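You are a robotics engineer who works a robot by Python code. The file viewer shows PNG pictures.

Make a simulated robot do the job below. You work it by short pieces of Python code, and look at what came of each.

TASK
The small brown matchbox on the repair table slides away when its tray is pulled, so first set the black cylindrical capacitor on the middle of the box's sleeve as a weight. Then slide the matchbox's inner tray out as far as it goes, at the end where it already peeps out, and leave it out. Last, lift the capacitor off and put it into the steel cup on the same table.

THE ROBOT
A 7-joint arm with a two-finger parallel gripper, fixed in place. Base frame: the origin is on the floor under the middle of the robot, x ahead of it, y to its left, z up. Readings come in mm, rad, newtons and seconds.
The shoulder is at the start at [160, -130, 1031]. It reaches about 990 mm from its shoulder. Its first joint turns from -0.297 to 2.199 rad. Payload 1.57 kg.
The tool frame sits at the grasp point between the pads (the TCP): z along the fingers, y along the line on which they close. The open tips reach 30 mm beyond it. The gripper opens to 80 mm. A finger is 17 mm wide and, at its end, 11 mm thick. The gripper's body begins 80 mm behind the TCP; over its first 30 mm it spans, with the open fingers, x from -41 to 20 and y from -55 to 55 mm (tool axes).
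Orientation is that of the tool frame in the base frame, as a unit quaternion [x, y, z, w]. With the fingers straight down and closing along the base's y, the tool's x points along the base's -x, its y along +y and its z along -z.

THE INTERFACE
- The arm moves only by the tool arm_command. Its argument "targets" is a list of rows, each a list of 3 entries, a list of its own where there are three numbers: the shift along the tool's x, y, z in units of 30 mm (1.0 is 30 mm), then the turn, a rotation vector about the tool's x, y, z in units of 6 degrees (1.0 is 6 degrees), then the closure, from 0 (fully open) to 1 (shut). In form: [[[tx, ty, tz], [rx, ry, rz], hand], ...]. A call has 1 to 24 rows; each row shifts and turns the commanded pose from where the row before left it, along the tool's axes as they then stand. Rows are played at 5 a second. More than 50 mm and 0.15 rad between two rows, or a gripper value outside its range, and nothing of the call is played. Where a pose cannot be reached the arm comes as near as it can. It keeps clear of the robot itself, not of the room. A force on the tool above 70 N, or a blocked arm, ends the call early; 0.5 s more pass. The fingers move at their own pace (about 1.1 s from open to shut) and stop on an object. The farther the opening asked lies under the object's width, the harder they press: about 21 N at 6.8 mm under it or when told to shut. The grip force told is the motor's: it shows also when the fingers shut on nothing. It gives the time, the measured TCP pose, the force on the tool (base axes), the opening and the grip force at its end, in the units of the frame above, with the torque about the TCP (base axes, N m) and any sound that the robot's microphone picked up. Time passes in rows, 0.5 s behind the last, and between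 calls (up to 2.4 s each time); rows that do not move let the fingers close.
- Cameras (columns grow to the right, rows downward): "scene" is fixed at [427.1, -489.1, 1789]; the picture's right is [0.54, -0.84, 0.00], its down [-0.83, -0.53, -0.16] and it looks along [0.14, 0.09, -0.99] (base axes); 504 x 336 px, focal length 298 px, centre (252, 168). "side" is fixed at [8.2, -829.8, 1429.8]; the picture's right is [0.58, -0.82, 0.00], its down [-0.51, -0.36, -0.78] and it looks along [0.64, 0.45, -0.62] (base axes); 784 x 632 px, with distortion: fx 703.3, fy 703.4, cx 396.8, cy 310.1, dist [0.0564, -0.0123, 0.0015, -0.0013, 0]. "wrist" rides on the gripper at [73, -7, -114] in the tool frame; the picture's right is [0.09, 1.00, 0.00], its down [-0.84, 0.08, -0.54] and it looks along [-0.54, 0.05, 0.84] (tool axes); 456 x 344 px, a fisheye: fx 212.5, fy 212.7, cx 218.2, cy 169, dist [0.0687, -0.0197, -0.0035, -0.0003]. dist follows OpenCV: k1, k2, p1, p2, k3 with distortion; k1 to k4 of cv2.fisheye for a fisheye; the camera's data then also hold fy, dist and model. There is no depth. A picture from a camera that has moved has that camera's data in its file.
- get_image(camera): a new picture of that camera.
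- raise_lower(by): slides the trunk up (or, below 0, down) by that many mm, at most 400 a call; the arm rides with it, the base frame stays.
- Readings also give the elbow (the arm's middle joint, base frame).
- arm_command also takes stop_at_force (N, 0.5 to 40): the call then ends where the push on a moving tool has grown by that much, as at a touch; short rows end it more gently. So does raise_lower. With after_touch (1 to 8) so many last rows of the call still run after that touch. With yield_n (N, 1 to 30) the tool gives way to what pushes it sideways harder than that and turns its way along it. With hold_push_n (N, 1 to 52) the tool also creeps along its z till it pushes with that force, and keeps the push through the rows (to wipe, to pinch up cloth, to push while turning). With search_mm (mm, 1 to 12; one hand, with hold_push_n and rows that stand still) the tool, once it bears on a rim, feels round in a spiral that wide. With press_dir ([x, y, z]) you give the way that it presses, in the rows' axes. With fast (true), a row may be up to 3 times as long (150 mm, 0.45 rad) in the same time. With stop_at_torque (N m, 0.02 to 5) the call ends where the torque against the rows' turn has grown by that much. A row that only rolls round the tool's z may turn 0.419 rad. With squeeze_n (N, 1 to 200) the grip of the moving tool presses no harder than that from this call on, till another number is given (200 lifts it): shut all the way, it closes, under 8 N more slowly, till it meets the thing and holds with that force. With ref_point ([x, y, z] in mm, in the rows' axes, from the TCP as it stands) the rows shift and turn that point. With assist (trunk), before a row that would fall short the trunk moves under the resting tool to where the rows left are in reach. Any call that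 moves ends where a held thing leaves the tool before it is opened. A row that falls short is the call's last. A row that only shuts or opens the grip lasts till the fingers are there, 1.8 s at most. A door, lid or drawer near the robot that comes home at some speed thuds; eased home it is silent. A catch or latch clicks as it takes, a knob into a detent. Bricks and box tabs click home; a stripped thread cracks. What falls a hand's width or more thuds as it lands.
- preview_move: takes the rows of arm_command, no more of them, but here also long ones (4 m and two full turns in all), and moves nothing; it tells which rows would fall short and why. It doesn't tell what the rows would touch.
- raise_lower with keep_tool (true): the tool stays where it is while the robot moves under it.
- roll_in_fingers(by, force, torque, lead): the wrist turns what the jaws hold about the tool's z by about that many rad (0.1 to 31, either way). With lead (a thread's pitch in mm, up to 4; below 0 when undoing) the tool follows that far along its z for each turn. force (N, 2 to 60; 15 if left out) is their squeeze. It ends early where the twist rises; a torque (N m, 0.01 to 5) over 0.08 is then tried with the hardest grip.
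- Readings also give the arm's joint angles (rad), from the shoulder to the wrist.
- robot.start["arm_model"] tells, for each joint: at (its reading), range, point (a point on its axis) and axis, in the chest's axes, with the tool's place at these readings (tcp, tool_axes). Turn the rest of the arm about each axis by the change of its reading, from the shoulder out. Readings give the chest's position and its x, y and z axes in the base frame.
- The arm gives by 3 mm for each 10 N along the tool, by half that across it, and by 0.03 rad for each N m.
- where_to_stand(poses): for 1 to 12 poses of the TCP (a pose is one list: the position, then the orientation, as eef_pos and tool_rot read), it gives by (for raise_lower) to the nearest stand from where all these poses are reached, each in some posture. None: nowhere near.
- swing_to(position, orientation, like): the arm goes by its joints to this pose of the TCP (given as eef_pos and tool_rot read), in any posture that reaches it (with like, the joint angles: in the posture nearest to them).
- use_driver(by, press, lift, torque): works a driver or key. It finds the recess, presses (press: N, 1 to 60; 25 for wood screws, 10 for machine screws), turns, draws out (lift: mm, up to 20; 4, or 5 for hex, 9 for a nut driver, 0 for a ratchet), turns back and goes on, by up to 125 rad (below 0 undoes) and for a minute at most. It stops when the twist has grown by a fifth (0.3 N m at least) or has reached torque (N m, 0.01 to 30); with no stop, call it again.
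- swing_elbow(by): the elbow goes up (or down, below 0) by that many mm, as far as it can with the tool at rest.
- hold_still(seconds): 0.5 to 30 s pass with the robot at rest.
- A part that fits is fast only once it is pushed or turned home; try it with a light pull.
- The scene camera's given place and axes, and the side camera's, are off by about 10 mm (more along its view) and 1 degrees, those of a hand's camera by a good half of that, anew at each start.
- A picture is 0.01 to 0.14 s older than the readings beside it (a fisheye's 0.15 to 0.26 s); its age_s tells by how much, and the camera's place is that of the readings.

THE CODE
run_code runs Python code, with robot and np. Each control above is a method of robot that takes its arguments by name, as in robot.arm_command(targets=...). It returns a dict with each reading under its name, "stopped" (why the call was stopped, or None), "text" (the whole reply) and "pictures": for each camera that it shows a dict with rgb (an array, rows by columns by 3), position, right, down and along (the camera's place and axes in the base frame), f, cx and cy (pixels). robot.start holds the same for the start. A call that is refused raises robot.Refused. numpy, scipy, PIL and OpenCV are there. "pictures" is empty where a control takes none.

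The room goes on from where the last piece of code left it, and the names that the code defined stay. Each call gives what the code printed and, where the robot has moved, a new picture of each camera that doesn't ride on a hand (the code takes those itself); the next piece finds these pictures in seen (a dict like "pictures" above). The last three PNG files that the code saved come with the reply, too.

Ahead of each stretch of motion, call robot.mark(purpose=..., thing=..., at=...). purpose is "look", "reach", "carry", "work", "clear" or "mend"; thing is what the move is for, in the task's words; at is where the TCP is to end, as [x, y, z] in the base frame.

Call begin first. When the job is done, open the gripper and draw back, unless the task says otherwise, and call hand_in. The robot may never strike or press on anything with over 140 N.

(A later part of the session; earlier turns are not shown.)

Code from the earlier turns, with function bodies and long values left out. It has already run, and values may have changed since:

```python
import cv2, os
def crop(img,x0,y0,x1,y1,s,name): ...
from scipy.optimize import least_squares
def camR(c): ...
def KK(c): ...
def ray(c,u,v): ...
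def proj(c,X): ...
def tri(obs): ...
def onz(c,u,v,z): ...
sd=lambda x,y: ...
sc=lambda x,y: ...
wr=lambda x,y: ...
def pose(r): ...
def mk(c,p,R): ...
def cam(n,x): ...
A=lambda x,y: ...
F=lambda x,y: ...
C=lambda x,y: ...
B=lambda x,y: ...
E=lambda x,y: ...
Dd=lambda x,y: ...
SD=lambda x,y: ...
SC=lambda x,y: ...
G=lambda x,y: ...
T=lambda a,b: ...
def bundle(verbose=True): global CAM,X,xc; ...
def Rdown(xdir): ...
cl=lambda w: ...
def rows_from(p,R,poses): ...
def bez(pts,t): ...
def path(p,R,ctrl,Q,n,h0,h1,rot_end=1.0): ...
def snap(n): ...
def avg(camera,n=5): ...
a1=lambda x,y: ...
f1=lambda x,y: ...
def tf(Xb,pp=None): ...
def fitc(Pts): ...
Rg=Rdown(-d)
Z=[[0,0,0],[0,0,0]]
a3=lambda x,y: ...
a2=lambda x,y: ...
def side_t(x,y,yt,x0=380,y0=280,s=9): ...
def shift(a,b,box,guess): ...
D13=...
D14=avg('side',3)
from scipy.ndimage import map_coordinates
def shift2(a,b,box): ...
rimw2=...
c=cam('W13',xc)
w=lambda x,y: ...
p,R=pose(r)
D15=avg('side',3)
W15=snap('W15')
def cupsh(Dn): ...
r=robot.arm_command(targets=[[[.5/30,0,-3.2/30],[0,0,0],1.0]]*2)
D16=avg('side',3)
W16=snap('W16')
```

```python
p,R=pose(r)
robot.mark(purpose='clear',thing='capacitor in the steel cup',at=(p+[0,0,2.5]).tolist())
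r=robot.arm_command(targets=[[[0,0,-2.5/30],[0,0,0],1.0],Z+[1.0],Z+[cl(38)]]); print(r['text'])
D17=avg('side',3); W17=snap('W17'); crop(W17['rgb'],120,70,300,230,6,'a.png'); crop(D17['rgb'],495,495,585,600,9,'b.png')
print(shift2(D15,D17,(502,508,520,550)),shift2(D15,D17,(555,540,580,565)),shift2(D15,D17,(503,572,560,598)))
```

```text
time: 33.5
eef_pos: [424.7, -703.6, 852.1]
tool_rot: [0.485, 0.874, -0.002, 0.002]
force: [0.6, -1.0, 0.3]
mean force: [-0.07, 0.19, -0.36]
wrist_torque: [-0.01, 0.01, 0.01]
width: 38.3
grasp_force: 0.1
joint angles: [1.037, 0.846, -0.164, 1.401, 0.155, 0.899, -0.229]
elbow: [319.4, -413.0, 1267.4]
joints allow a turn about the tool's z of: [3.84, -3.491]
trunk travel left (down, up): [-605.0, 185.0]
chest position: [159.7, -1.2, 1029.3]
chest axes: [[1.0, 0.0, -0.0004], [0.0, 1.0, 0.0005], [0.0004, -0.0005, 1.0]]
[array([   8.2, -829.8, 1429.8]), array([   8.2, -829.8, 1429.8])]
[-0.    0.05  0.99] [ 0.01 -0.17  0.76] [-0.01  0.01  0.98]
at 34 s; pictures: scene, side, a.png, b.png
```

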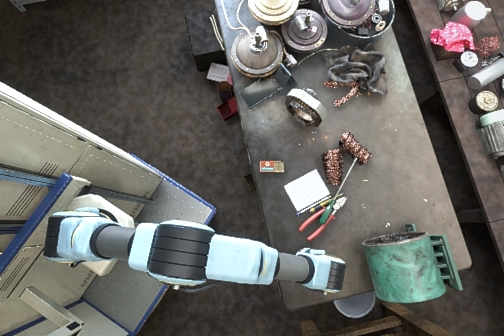

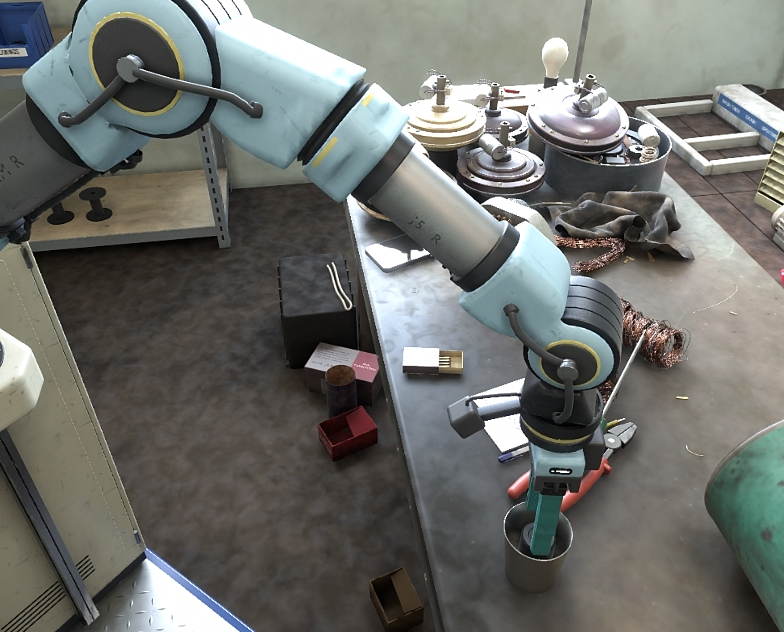

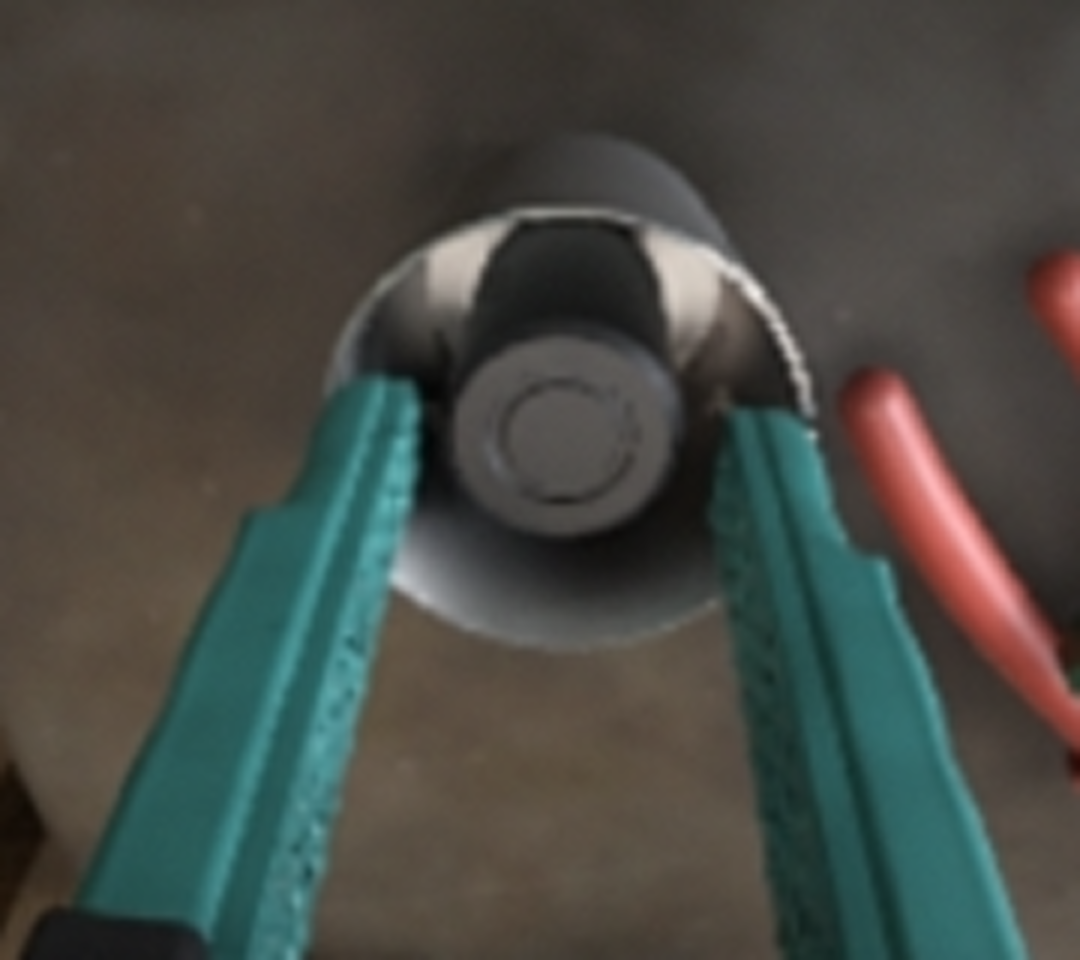

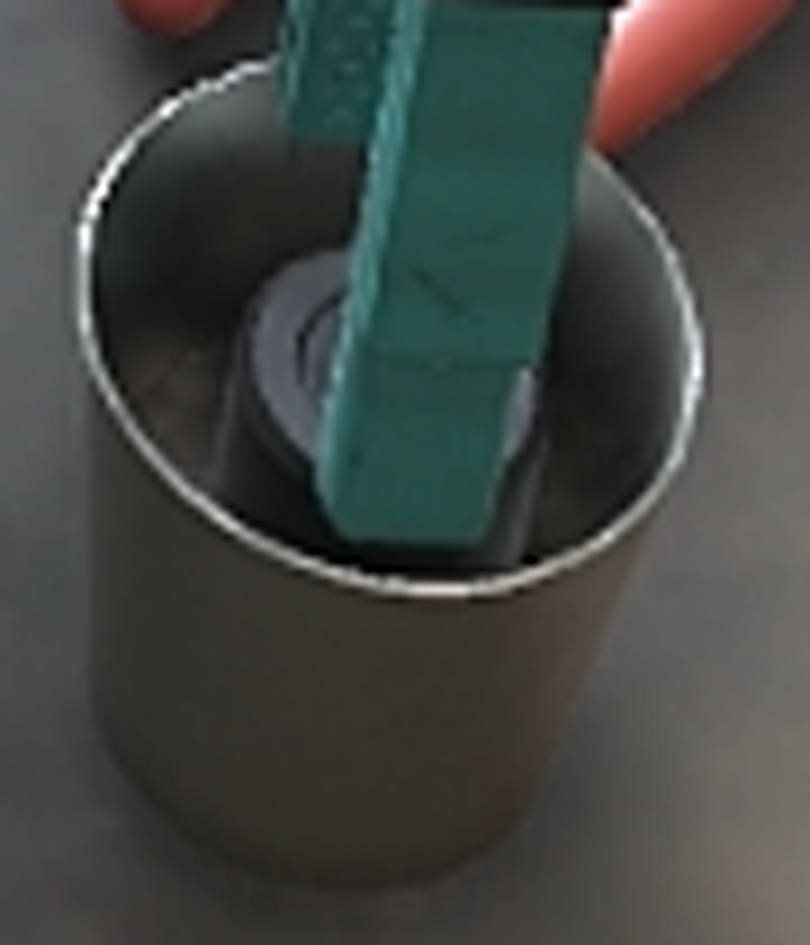

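```python
p,R=pose(r); tg=p+[0,20,150]
robot.mark(purpose='clear',thing='steel cup',at=tg.tolist())
pl=path(p,Rg,[p+[0,0,90],tg],Rg,8,cl(38),0)
pl=[(q,Q,cl(38) if i<2 else h) for i,(q,Q,h) in enumerate(pl)]
r=robot.arm_command(targets=rows_from(p,Rg,pl)); print(r['text'])
D18=avg('side',3); W18=snap('W18'); crop(W18['rgb'],0,0,456,344,2.5,'a.png'); crop(D18['rgb'],495,495,585,600,7,'b.png'); crop(D18['rgb'],390,330,480,390,10,'c.png')
```

```text
time: 35.5
eef_pos: [425.3, -683.4, 1003.5]
tool_rot: [0.487, 0.874, -0.002, 0.0]
force: [0.4, 1.1, -0.1]
wrist_torque: [-0.02, -0.01, -0.02]
width: 78.6
grasp_force: 0.1
joint angles: [1.007, 0.635, -0.187, 1.346, 0.117, 1.169, -0.188]
elbow: [296.1, -361.6, 1334.4]
joints allow a turn about the tool's z of: [3.665, -3.491]
trunk travel left (down, up): [-605.0, 185.0]
chest position: [159.7, -1.1, 1029.3]
chest axes: [[1.0, 0.0, -0.0004], [0.0, 1.0, 0.0005], [0.0004, -0.0005, 1.0]]
[array([   8.2, -829.8, 1429.8]), array([   8.2, -829.8, 1429.8])]
at 36 s; pictures: scene, side, a.png, b.png, c.png
```

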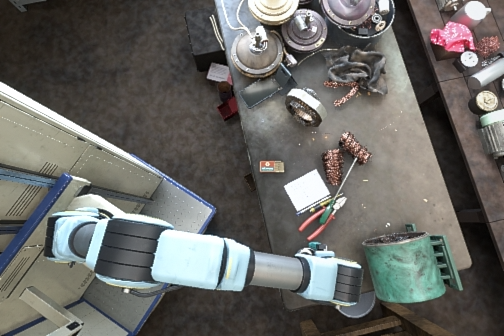

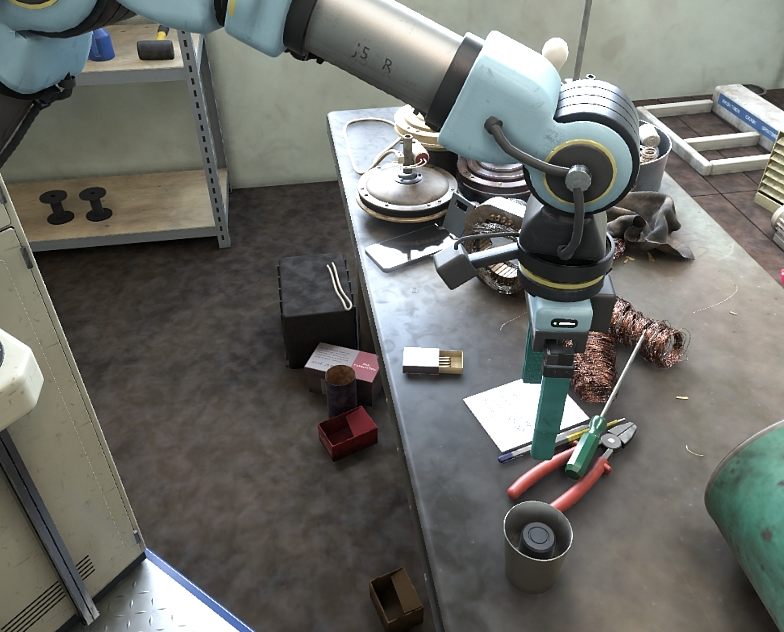

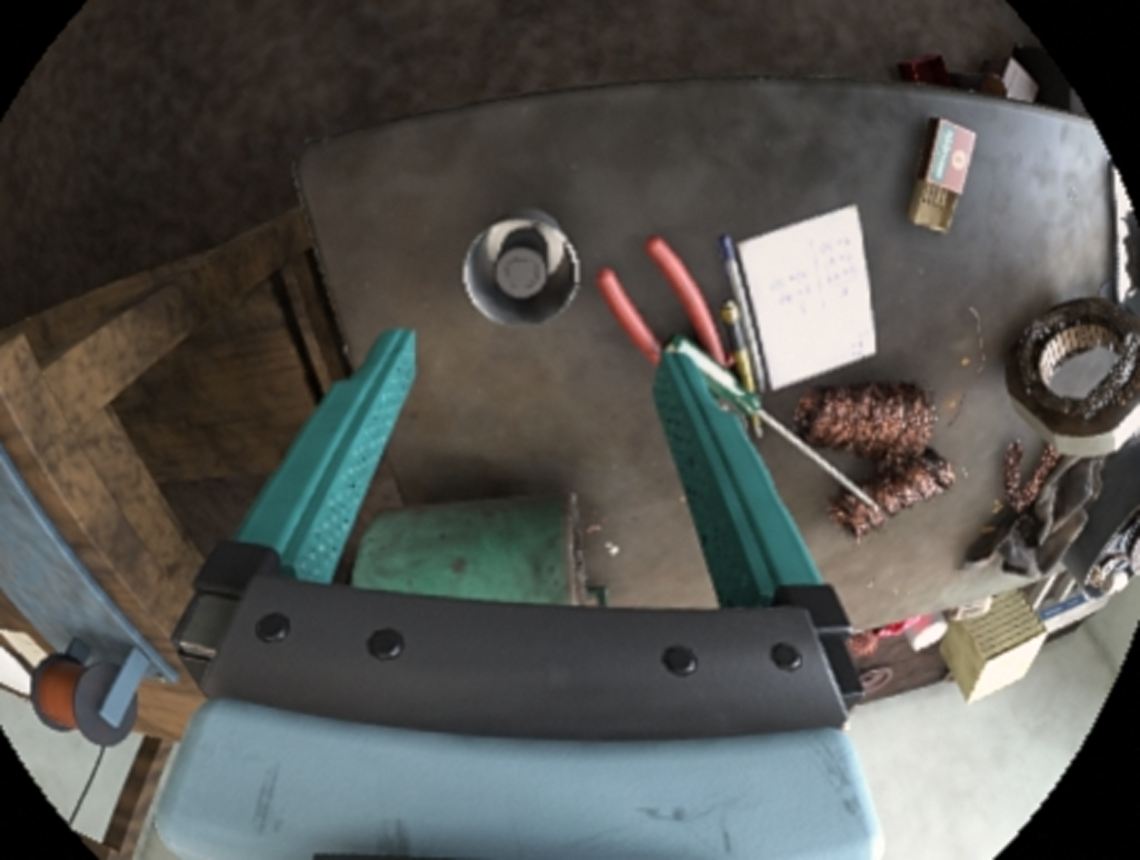

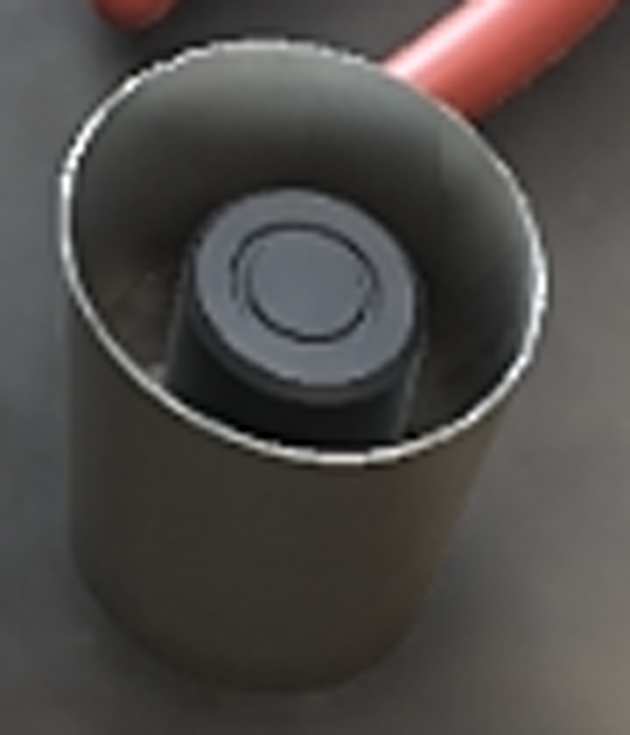

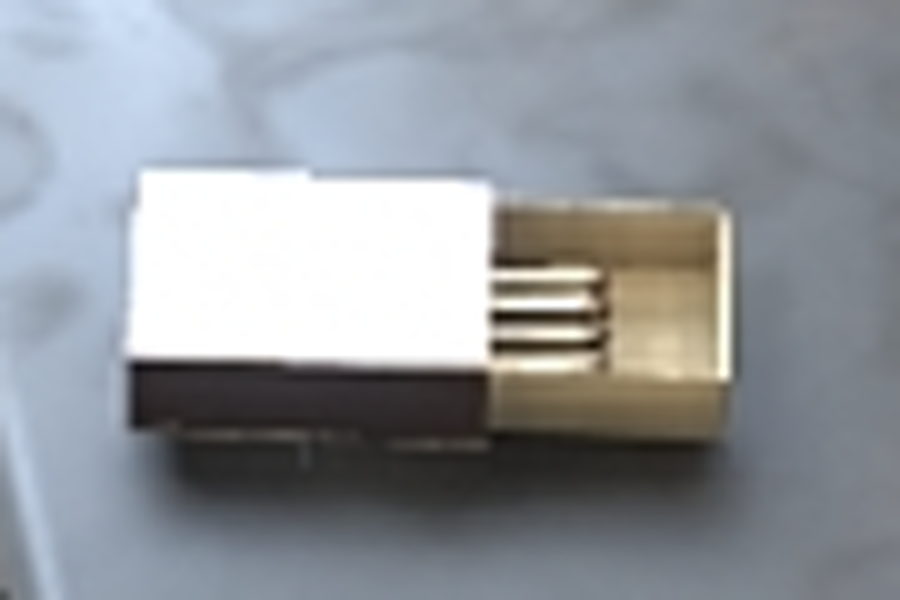

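Request:
hand_in()

```text
Handed in.
```

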